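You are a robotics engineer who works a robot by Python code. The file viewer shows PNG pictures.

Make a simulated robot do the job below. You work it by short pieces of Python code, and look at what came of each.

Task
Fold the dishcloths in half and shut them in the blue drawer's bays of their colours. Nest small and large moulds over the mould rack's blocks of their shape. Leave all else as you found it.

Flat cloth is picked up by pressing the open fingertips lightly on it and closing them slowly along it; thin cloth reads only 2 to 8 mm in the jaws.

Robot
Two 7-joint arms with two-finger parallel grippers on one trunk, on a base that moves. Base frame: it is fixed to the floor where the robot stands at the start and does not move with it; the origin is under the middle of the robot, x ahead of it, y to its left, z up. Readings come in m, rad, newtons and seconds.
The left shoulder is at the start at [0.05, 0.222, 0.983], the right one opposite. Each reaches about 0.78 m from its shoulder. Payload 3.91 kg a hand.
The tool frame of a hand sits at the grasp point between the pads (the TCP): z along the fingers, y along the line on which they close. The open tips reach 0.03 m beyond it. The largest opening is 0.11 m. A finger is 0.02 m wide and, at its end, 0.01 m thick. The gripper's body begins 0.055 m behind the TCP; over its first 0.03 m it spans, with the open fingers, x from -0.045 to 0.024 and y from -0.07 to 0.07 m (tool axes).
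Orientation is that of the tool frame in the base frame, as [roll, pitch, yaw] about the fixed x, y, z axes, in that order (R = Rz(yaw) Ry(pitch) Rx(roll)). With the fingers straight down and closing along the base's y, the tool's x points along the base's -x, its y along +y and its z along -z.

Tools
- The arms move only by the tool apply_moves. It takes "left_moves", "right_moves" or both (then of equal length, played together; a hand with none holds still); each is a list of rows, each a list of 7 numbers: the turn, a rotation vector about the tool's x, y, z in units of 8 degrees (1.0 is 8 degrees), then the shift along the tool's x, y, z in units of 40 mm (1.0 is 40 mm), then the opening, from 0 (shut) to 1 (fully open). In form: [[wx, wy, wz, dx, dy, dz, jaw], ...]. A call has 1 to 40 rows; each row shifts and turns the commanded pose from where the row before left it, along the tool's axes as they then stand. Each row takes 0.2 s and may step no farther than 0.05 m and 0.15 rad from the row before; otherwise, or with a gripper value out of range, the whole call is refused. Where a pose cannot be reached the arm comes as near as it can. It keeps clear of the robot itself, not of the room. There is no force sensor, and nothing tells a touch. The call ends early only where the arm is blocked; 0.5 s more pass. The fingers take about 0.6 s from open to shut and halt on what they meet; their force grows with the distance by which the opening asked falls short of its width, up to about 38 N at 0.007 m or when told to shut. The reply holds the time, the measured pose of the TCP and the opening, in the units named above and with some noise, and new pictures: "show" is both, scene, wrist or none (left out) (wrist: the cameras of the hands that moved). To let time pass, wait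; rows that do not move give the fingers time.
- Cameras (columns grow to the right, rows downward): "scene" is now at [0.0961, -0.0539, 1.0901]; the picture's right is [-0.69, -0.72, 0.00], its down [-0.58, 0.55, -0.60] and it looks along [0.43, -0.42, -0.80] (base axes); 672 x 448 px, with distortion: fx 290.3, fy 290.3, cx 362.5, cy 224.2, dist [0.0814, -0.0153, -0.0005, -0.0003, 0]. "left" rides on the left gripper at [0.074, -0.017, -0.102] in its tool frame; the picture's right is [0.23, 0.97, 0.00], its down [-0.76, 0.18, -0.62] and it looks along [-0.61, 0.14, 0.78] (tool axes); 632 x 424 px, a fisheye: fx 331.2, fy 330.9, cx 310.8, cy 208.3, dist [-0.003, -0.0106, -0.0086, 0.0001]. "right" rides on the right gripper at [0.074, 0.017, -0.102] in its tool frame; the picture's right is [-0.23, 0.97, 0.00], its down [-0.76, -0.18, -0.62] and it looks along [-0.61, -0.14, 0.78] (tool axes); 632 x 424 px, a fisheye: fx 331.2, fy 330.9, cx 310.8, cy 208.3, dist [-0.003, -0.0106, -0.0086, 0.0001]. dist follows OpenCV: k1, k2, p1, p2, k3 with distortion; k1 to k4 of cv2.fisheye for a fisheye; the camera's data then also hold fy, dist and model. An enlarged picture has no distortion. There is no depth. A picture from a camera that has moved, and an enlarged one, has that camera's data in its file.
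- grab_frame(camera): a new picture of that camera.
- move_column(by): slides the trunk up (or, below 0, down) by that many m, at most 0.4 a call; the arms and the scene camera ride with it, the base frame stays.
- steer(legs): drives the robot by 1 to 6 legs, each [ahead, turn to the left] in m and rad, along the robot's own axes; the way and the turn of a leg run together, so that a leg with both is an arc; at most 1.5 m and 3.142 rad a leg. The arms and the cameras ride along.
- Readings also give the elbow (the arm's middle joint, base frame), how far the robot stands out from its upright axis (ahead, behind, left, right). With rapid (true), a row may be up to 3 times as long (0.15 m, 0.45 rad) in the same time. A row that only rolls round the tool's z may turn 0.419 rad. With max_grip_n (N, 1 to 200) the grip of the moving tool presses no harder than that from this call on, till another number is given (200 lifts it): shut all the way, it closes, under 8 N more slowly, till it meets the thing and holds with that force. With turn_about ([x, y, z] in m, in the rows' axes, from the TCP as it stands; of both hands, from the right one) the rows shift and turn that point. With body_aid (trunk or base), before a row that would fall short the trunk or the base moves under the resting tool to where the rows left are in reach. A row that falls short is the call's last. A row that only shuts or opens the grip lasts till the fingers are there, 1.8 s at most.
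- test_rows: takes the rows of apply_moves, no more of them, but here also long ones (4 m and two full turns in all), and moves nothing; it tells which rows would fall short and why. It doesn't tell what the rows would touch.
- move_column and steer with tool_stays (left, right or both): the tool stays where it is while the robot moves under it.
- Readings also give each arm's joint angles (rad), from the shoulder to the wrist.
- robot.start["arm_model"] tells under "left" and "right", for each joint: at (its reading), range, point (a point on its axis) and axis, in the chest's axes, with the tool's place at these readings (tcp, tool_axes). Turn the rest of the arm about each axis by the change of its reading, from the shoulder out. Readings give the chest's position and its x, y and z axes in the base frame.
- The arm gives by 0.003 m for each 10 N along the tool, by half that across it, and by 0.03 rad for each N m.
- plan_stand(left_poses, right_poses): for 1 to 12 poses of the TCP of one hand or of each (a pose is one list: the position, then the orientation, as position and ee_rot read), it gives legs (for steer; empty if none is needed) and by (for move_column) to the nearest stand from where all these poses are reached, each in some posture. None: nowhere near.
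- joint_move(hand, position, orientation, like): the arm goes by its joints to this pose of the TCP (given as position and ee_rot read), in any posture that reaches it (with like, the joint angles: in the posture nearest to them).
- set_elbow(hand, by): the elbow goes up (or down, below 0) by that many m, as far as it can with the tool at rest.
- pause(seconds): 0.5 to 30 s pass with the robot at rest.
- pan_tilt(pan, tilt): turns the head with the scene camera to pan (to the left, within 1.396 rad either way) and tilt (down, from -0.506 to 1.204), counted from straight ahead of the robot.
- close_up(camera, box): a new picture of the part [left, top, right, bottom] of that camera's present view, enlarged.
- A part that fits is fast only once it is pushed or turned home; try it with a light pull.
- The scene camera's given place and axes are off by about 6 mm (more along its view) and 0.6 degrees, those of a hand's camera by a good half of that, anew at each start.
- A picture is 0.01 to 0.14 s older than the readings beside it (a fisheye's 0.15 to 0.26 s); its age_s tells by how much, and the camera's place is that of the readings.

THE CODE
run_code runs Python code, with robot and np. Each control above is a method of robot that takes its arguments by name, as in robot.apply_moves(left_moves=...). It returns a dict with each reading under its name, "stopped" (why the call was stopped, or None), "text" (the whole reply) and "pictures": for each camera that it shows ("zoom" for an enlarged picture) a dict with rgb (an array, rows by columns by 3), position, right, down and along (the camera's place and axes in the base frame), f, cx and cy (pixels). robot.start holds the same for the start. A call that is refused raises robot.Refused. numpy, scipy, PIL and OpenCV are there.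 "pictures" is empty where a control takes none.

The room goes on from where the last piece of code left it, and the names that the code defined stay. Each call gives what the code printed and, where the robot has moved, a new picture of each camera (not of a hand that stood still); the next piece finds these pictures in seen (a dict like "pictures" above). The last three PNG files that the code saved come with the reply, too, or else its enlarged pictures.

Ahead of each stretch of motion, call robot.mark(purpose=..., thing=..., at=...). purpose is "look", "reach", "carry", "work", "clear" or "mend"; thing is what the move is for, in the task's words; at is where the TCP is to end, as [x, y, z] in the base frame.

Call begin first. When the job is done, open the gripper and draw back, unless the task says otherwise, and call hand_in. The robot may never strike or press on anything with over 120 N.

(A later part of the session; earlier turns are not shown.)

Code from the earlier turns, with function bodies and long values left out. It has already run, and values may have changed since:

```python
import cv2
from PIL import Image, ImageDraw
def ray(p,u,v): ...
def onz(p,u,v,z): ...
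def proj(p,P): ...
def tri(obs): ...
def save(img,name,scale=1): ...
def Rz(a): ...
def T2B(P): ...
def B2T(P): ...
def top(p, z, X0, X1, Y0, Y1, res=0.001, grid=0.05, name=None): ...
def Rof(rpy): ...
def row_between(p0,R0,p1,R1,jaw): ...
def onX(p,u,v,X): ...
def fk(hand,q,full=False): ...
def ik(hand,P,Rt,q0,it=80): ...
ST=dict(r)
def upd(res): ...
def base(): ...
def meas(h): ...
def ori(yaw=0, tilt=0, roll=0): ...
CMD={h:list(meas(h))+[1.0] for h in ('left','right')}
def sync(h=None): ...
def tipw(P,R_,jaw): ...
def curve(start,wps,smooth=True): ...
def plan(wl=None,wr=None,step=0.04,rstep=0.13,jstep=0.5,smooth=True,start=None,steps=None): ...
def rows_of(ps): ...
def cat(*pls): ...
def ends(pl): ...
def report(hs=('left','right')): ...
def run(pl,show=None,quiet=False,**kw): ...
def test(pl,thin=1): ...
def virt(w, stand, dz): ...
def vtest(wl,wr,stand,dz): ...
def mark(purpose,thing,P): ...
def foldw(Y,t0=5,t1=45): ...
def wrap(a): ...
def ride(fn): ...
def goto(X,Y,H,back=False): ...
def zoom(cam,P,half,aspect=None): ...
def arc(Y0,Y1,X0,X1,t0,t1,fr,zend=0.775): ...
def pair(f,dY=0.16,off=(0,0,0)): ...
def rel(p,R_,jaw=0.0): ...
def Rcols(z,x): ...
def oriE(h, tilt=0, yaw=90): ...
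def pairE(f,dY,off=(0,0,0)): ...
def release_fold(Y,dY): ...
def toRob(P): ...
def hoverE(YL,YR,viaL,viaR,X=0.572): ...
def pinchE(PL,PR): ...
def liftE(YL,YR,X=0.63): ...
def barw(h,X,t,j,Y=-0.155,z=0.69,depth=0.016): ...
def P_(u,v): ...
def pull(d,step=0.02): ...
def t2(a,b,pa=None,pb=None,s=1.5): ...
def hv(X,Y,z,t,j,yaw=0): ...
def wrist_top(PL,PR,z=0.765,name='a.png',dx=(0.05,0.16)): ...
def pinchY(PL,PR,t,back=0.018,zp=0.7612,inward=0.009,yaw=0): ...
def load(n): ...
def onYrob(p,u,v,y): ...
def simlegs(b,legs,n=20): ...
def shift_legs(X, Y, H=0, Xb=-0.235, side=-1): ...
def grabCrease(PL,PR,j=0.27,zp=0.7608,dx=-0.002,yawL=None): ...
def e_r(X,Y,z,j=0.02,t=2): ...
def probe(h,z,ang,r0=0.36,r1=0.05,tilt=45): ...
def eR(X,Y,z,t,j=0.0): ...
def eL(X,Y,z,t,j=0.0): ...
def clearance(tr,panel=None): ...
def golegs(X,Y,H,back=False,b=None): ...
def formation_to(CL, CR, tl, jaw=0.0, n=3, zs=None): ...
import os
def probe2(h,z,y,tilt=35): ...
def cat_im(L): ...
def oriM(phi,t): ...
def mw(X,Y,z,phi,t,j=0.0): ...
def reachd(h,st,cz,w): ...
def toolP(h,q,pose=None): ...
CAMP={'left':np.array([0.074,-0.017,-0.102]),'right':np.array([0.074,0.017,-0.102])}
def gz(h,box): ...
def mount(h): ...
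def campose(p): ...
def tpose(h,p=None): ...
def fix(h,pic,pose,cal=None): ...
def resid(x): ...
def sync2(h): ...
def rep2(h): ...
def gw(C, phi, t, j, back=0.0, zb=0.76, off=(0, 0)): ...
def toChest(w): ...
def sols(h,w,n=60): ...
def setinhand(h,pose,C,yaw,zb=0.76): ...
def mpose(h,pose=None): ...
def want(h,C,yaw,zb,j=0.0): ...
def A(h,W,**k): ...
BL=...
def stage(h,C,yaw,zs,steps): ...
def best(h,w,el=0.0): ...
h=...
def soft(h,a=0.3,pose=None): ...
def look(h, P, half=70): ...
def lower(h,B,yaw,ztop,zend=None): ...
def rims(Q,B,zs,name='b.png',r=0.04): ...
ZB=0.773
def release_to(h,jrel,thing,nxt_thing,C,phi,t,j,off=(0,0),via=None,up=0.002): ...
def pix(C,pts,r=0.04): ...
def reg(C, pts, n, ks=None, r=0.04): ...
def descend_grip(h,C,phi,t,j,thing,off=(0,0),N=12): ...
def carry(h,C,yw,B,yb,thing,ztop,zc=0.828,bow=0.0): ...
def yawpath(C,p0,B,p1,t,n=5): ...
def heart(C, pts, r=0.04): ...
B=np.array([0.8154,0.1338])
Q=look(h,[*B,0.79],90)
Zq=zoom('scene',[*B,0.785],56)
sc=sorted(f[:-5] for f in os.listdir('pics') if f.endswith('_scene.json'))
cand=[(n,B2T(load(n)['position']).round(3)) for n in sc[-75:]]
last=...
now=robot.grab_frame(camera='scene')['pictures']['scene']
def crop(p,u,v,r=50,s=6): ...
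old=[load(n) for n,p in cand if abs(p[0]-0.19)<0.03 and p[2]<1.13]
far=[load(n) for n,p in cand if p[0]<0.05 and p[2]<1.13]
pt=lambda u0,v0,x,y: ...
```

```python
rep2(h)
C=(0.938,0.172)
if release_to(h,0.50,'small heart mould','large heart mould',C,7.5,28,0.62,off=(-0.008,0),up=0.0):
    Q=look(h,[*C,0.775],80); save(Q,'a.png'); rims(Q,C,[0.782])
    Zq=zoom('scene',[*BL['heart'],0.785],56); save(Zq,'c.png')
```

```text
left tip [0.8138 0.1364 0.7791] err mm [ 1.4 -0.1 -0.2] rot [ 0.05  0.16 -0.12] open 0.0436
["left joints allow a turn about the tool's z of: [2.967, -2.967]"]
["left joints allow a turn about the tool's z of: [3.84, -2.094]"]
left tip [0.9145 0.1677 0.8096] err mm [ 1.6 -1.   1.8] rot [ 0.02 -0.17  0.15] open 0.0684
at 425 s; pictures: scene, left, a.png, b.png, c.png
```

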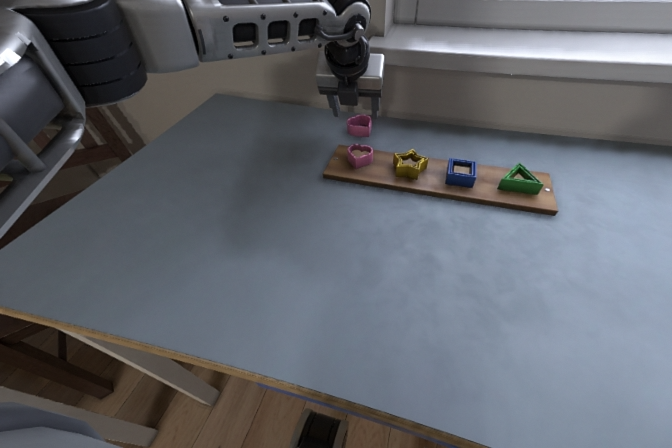

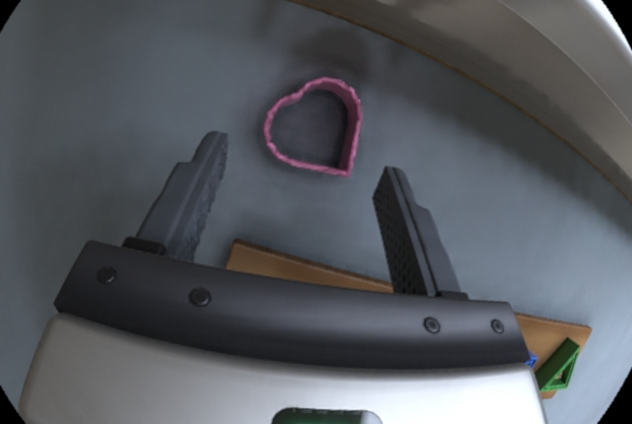

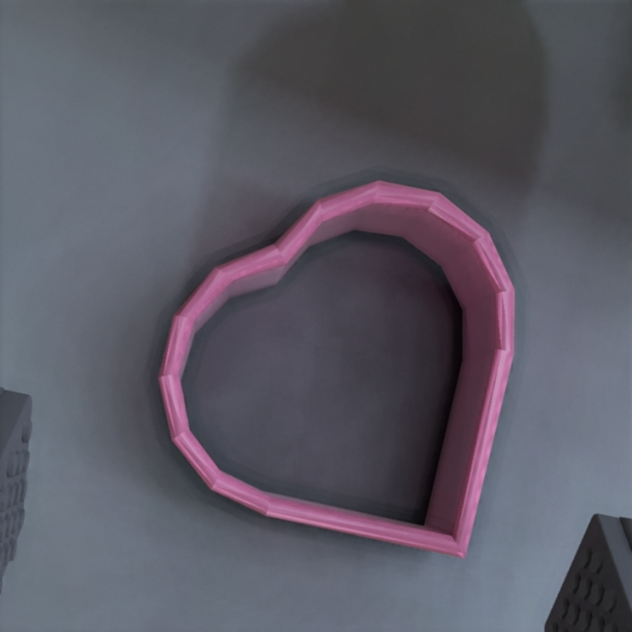

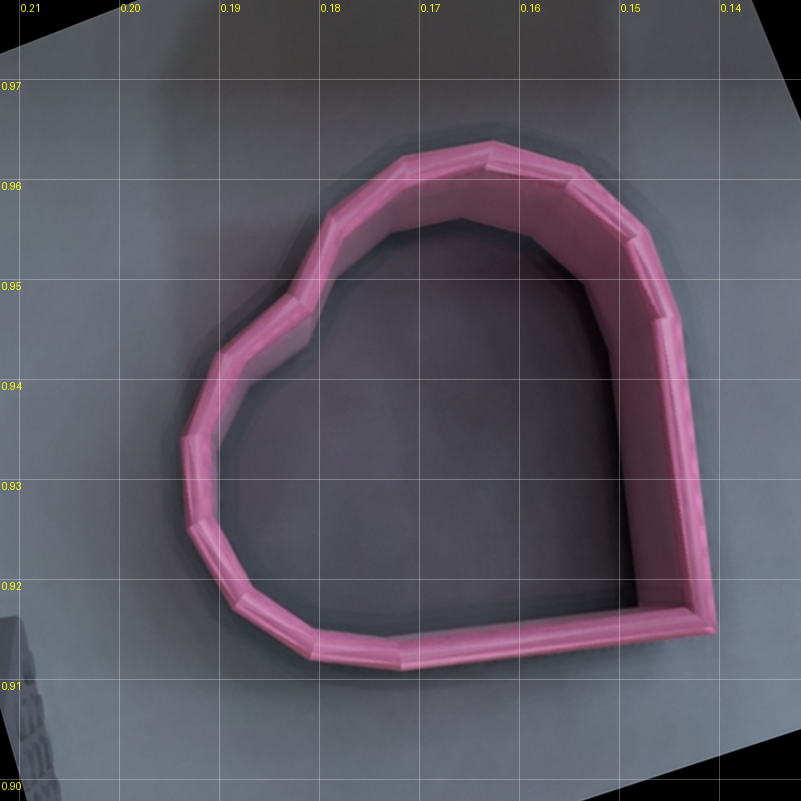

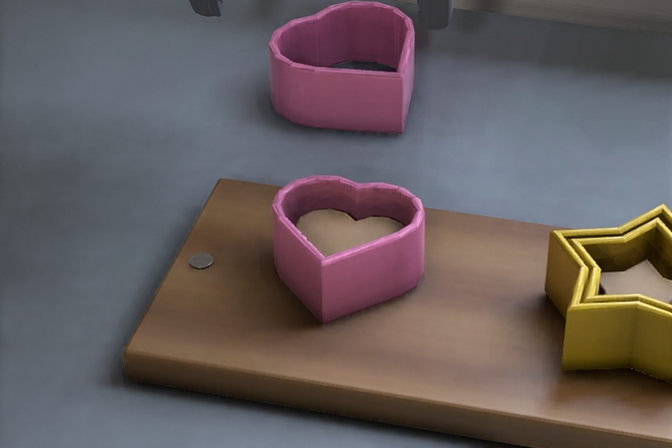

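```python
G,w_,yw=heart(C,dict(enumerate([(717,633),(402,671),(311,659),(233,607),(187,528),(180,436),(216,352),(286,296),(328,215),(402,156),(494,140),(583,166),(649,230),(681,316)])))
C=G
descend_grip(h,C,yw+135,28,0.58,'large heart mould',off=(0.0195-w_/2,0))
Q=look(h,[*C,0.778],95); save(Q,'a.png'); rims(Q,C,[0.782])
```

```text
G [0.9373 0.1689] w [0.0514 0.0516] yaw -128.28 off axis mm [-0.  -0.3  0.   0.1  0.2  0.1  0.  -0.2]
["left joints allow a turn about the tool's z of: [3.665, -2.269]"]
left tip [0.9336 0.1686 0.7691] err mm [-1.2  0.   1.1] rot [ 0.01  0.07 -0.17] open 0.0656
["left joints allow a turn about the tool's z of: [3.665, -2.269]"]
left tip [0.9336 0.1687 0.7692] err mm [-0.9  0.2  1. ] rot [ 0.03  0.03 -0.14] open 0.0517
at 428 s; pictures: scene, left, a.png, b.png
```

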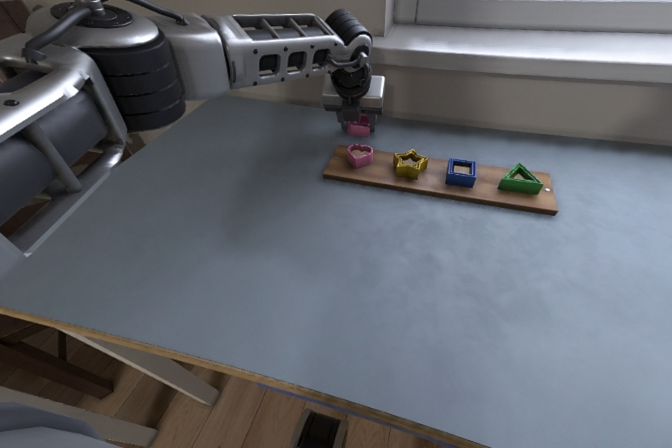

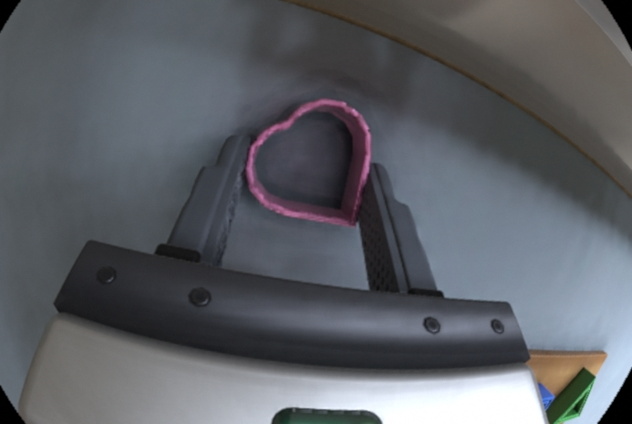

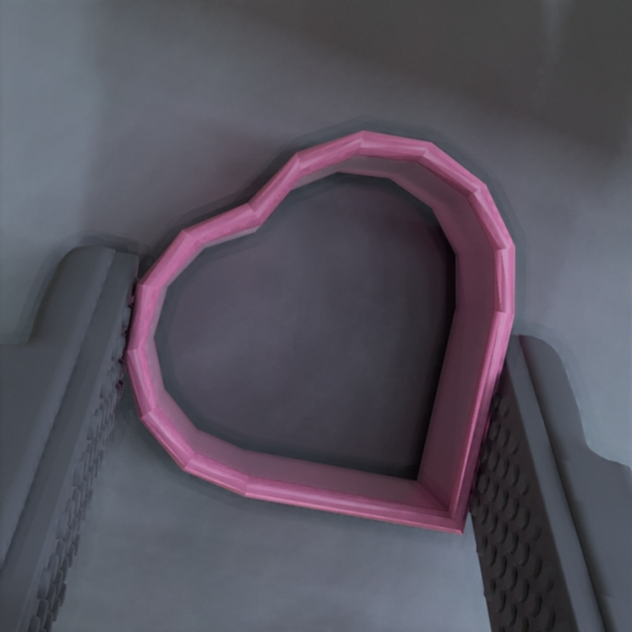

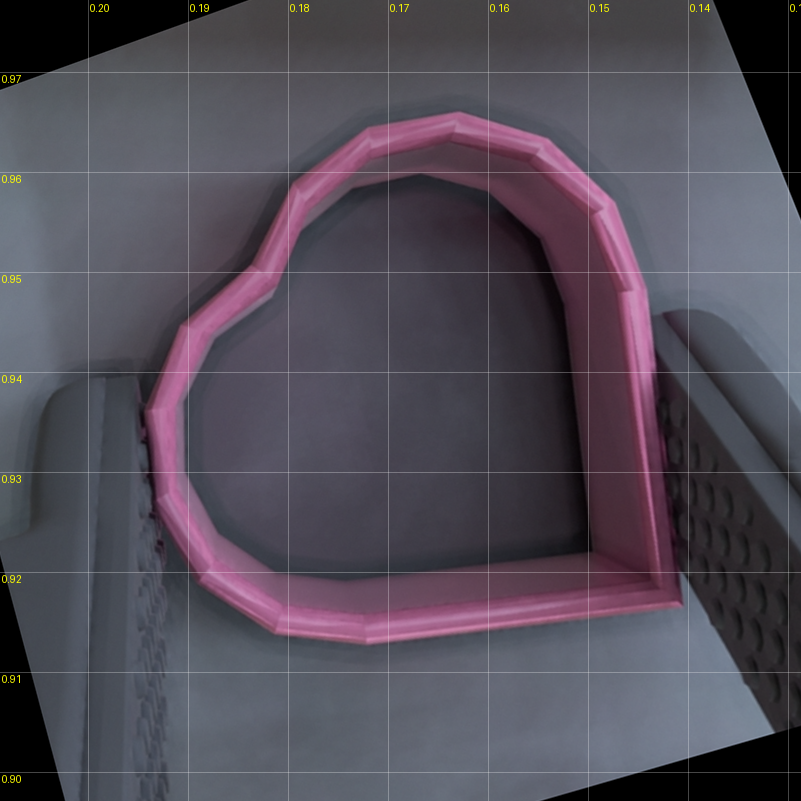

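```python
G,w_,yw=heart(C,dict(enumerate([(683,605),(367,644),(276,632),(199,580),(155,500),(146,408),(182,324),(252,267),(294,186),(368,127),(460,111),(549,138),(615,202),(647,288)])))
setinhand(h,Q['pose'],G,yw)
B=BL['heart']
Q=carry(h,G,yw,B,-179.8,'large heart mould over the small one on the heart block',ZB+0.0225,zc=0.82)
```

```text
G [0.9393 0.1691] w [0.0512 0.0516] yaw -128.24 off axis mm [-0.1 -0.2 -0.  -0.   0.1  0.2  0.1 -0.1]
["left joints allow a turn about the tool's z of: [2.967, -2.967]"]
left tip [0.8114 0.1381 0.8149] err mm [-0.6  0.9  0.2] rot [ 0.05 -0.01  0.09] open 0.0517
mould [0.8152 0.1341 0.8066] -179.77 [-0.   -0.01]
at 431 s; pictures: scene, left, a.png, b.png
```

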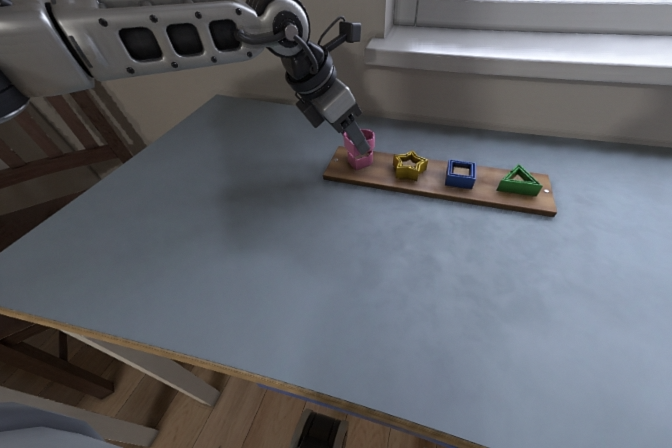

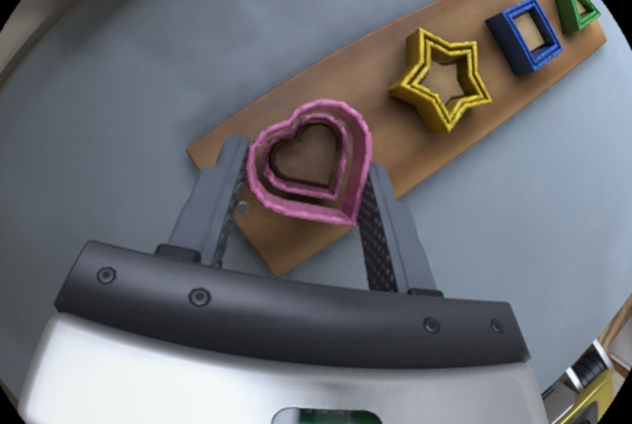

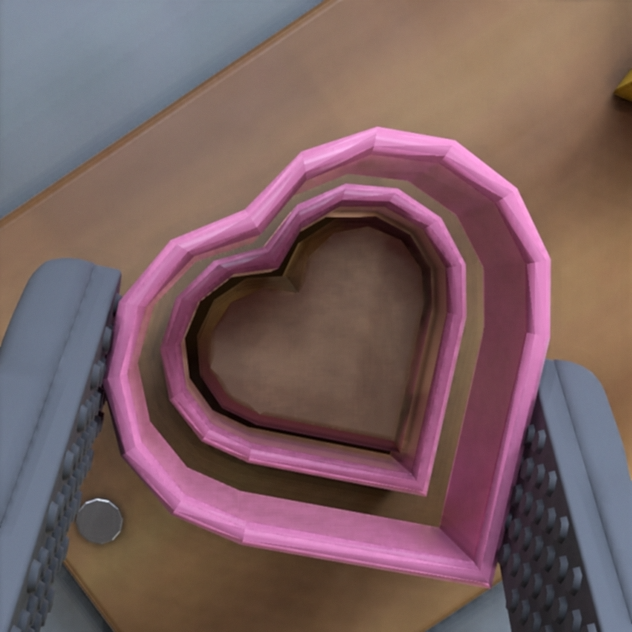

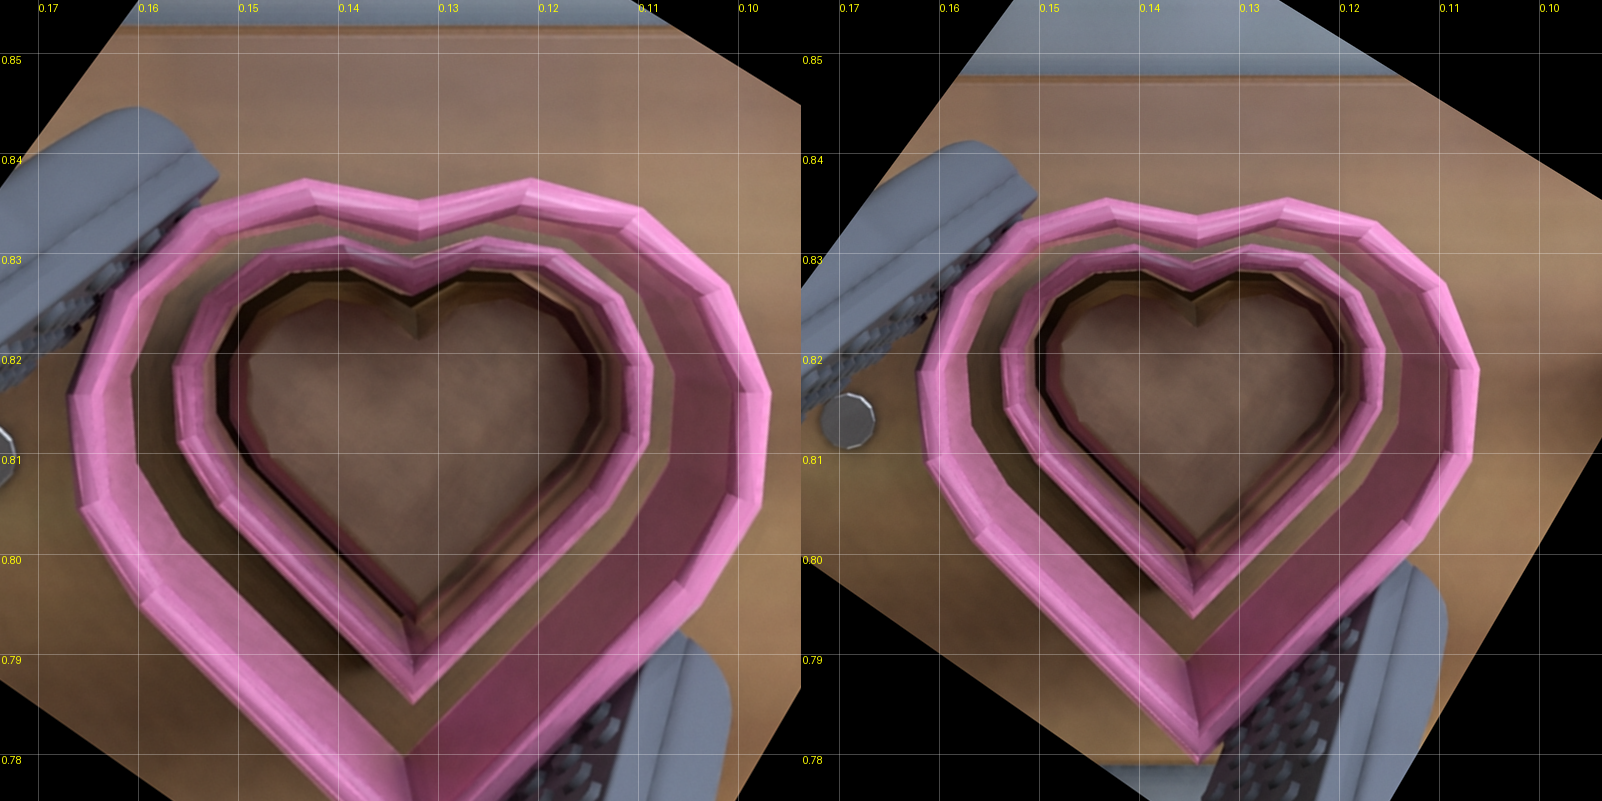

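```python
Gs,ws_,ys=heart(B,{0:(414,705),1:(218,508),2:(178,444),3:(172,367),4:(204,297),7:(413,260),10:(622,296),11:(654,367),12:(649,443),13:(609,507)})
Gm,wm_,ym=heart(B,{0:(399,765),3:(116,371),4:(149,284),7:(397,217),10:(645,283),11:(679,370)})
m=mpose(h,Q['pose']); print((Gm-m[0][:2])*1000,ym-m[1])
def local(C,pts):
    G,w,y=heart(C,dict(enumerate(pts))); return (pix(C,pts)-G)@Rz(np.radians(y))[:2,:2]
PS=local((0,0),[(490,115),(639,347),(665,422),(653,496),(608,556),(536,591),(455,589),(396,553),(326,560),(254,528),(201,470),(184,398),(205,324),(257,266)])
PLg=local((0,0),[(717,633),(402,671),(311,659),(233,607),(187,528),(180,436),(216,352),(286,296),(328,215),(402,156),(494,140),(583,166),(649,230),(681,316)])
dense=np.vstack([np.linspace(PS[i],PS[(i+1)%14],12) for i in range(14)])
cl={dx:min(cv2.pointPolygonTest((PLg*1000).astype(np.float32),(float(p[0]*1000+dx),float(p[1]*1000)),True) for p in dense)-2.7 for dx in np.arange(-1.5,1.6,0.25)}
print({float(k):round(v,2) for k,v in cl.items()})
dx=max(cl,key=cl.get)/1000     # the small heart's G lies dx toward the point from the large one's
B2=Gs+np.array([dx,0.0])+(m[0][:2]-Gm); print(B2)
if abs(dx)<0.0013 and np.linalg.norm(B2-B)<0.003:
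    lower(h,B2,-179.85,ZB+0.0225,zend=ZB-0.0005)
    Q=look(h,[*B2,0.79],95); rims(Q,B2,[ZB+0.022])
    Zq=zoom('scene',[*B2,0.785],56); save(Zq,'c.png')
```

```text
G [0.8158 0.1325] w [0.0437 0.0437] yaw -179.9 off axis mm [ 0. -0.  0.  0. -0. -0.]
G [0.8154 0.134 ] w [0.0516 0.0516] yaw -179.86 off axis mm [ 0. -0. -0. -0.]
[ 0.1524 -0.0413] -0.08315000836000763
G [-0.0016 -0.0025] w [0.0435 0.0435] yaw -12.03 off axis mm [-0.1  0.   0.1 -0.1  0.   0.  -0.   0.1]
G [-0.0007 -0.0031] w [0.0514 0.0516] yaw -128.28 off axis mm [-0.  -0.3  0.   0.1  0.2  0.1  0.  -0.2]
{-1.5: -0.83, -1.25: -0.59, -1.0: -0.35, -0.75: -0.1, -0.5: 0.14, -0.25: 0.38, 0.0: 0.63, 0.25: 0.87, 0.5: 0.93, 0.75: 0.75, 1.0: 0.57, 1.25: 0.4, 1.5: 0.22}
[0.8161 0.1325]
["left joints allow a turn about the tool's z of: [2.967, -2.967]"]
left tip [0.8116 0.1361 0.7805] err mm [-1.1  0.1 -0.1] rot [0.02 0.18 0.1 ] open 0.0517
at 433 s; pictures: scene, left, b.png, c.png
```

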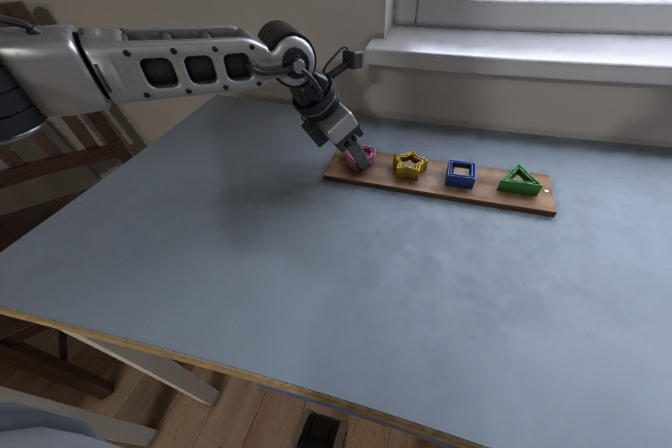

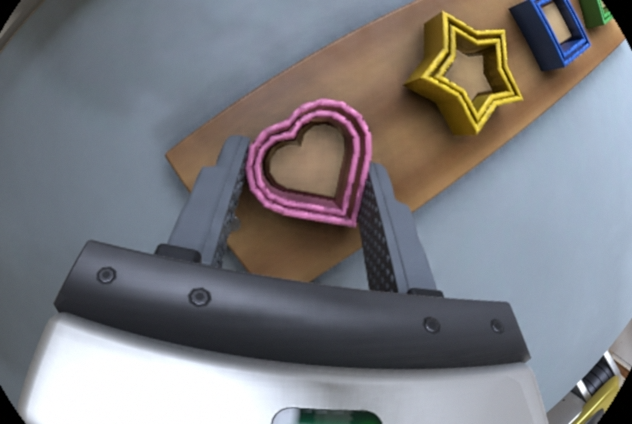

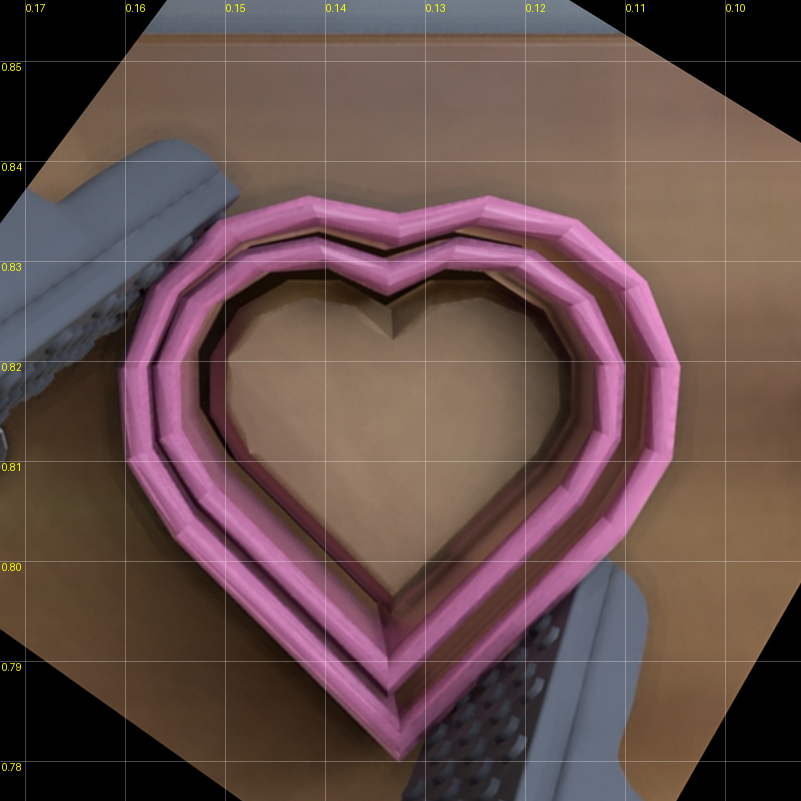

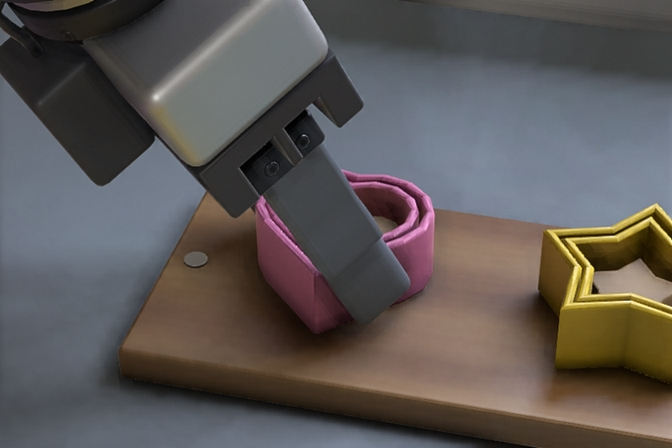

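```python
w=tuple(CMD[h]); z=w[1][:,2]
end=mw(0.62,0.33,0.89,-10,15,0.9)
p1=A(h,[(w[0],w[1],0.57)],jstep=0.06)
p2=A(h,[(w[0]-0.012*z,w[1],0.57),(w[0]-0.035*z+[0,0,0.012],w[1],0.57),mw(0.74,0.21,0.865,-32,23,0.7),end],steps=[0.008,0.02,0.04,0.04],start=ends(p1))
pl=cat(p1,p2); t=test(pl); print(t)
if 'every' in t:
    mark('clear','large heart mould',end[0]); run(pl,quiet=True); rep2(h)
    Za=zoom('scene',[0.81,0.085,0.785],62); Zb_=zoom('scene',[0.805,-0.10,0.785],70)
    save(cat_im([Za,Zb_]),'a.png')
    Zd=zoom('scene',[0.42,0.10,0.70],110); save(Zd,'b.png')
```

```text
every row is in reach
["left joints allow a turn about the tool's z of: [3.491, -2.443]"]
left tip [0.6202 0.3311 0.8891] err mm [ 0.1  1.1 -0.9] rot [-0.06 -0.2   0.11] open 0.0988
at 438 s; pictures: scene, left, a.png, b.png
```

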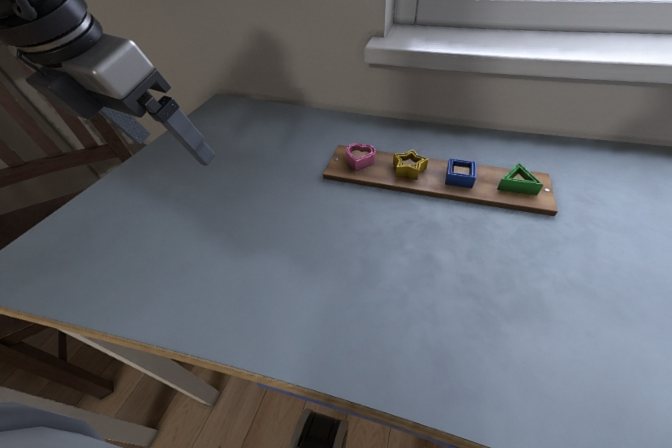

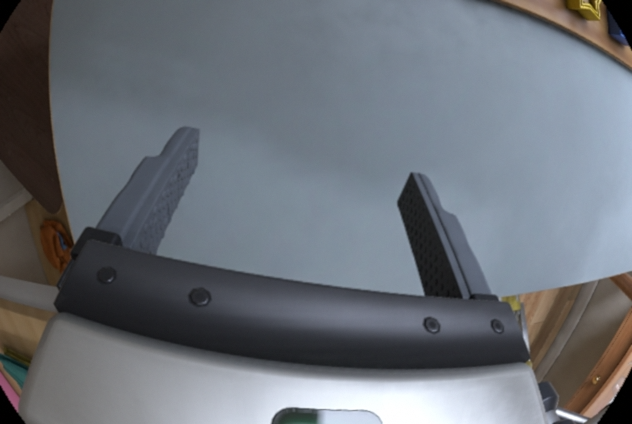

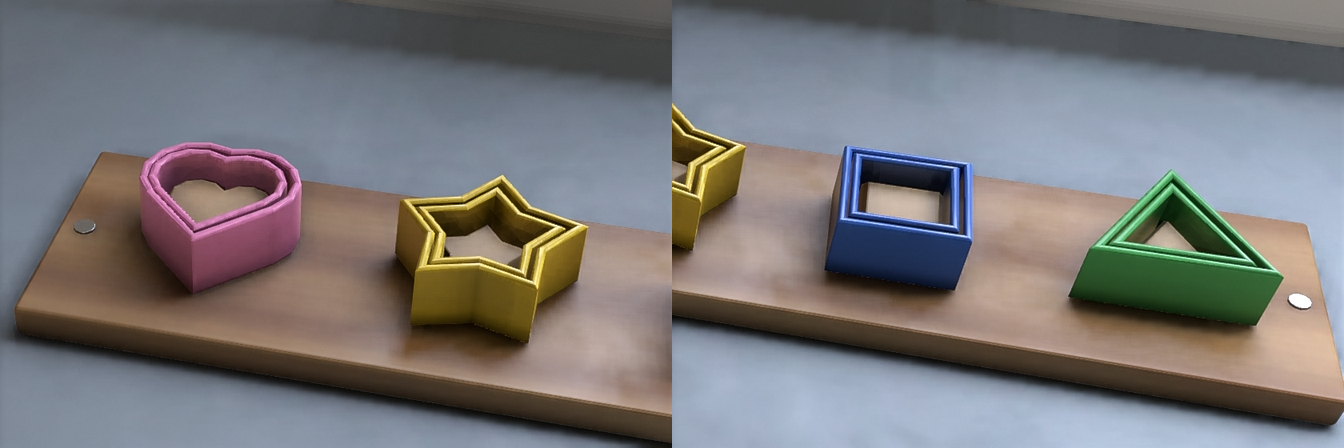

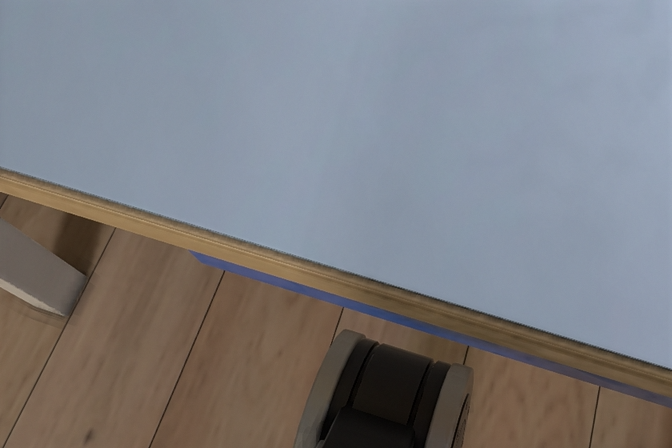

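```python
now=robot.grab_frame(camera='scene')['pictures']['scene']
S0=load('000_scene'); S1=load('733_scene')
ims=[np.array(top(p,0.63,0.38,0.47,-0.10,0.22,0.0004,0.02)) for p in (S0,S1,now)]
save(np.vstack(ims),'a.png')
save(np.vstack([np.array(top(p,0.76,0.38,0.47,-0.10,0.22,0.0004,0.02)) for p in (S0,S1,now)]),'b.png')
print(base(),ST['left_opening'],ST['right_opening']); report()
```

```text
[ 0.2389 -0.0121 -0.2496] 0.0988 0.0504
left tcp [0.6109 0.3304 0.9194] tip [0.6187 0.3291 0.8905] err mm [-1.4 -0.9  0.4] rot deg [-0.  -0.4  0.1] open 0.0988
right tcp [ 0.5946 -0.3738  0.9217] tip [ 0.6017 -0.3772  0.8928] err mm [-0.7 -0.9  1.4] rot deg [0. 0. 0.] open 0.0504
at 438 s; pictures: a.png, b.png
```

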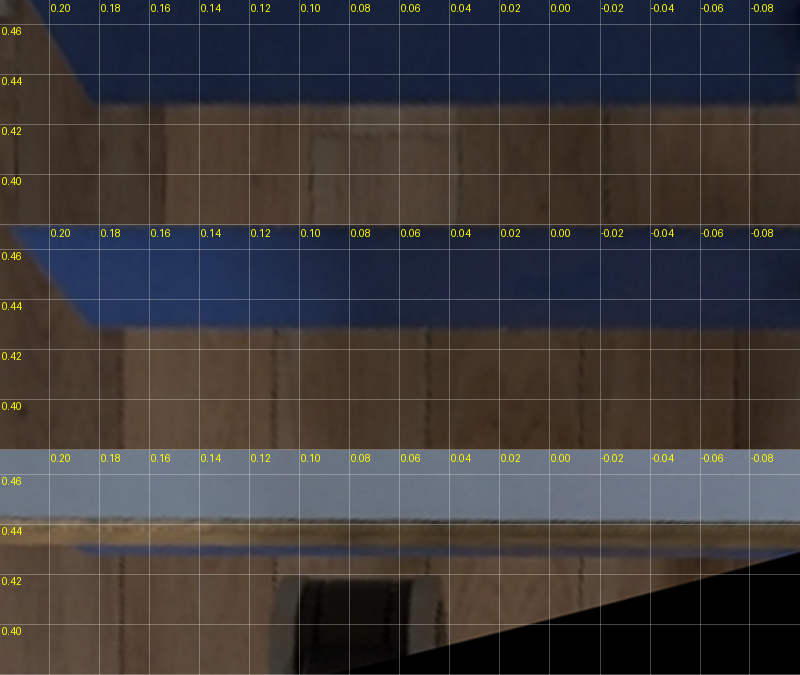

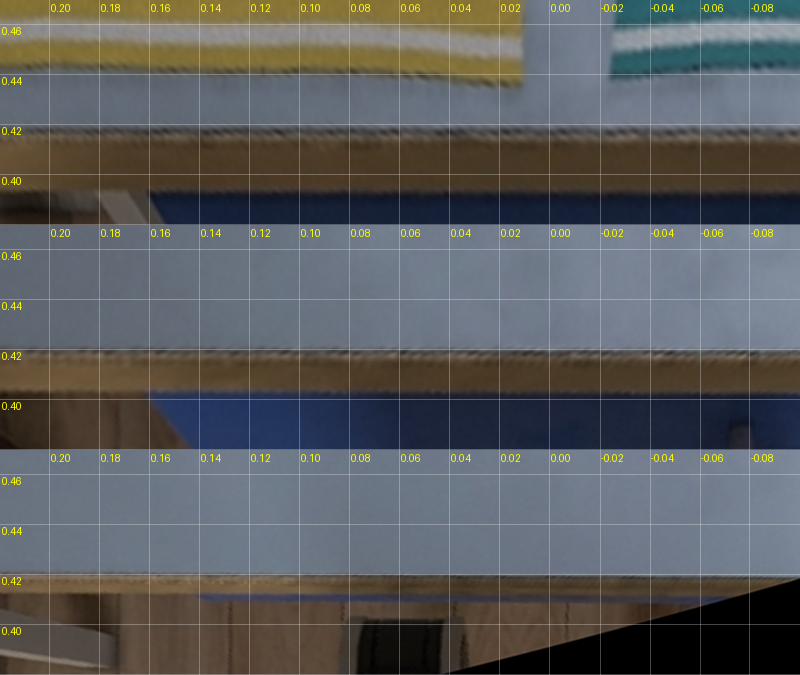

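Request:
hand_in()

```text
Handed in.
```

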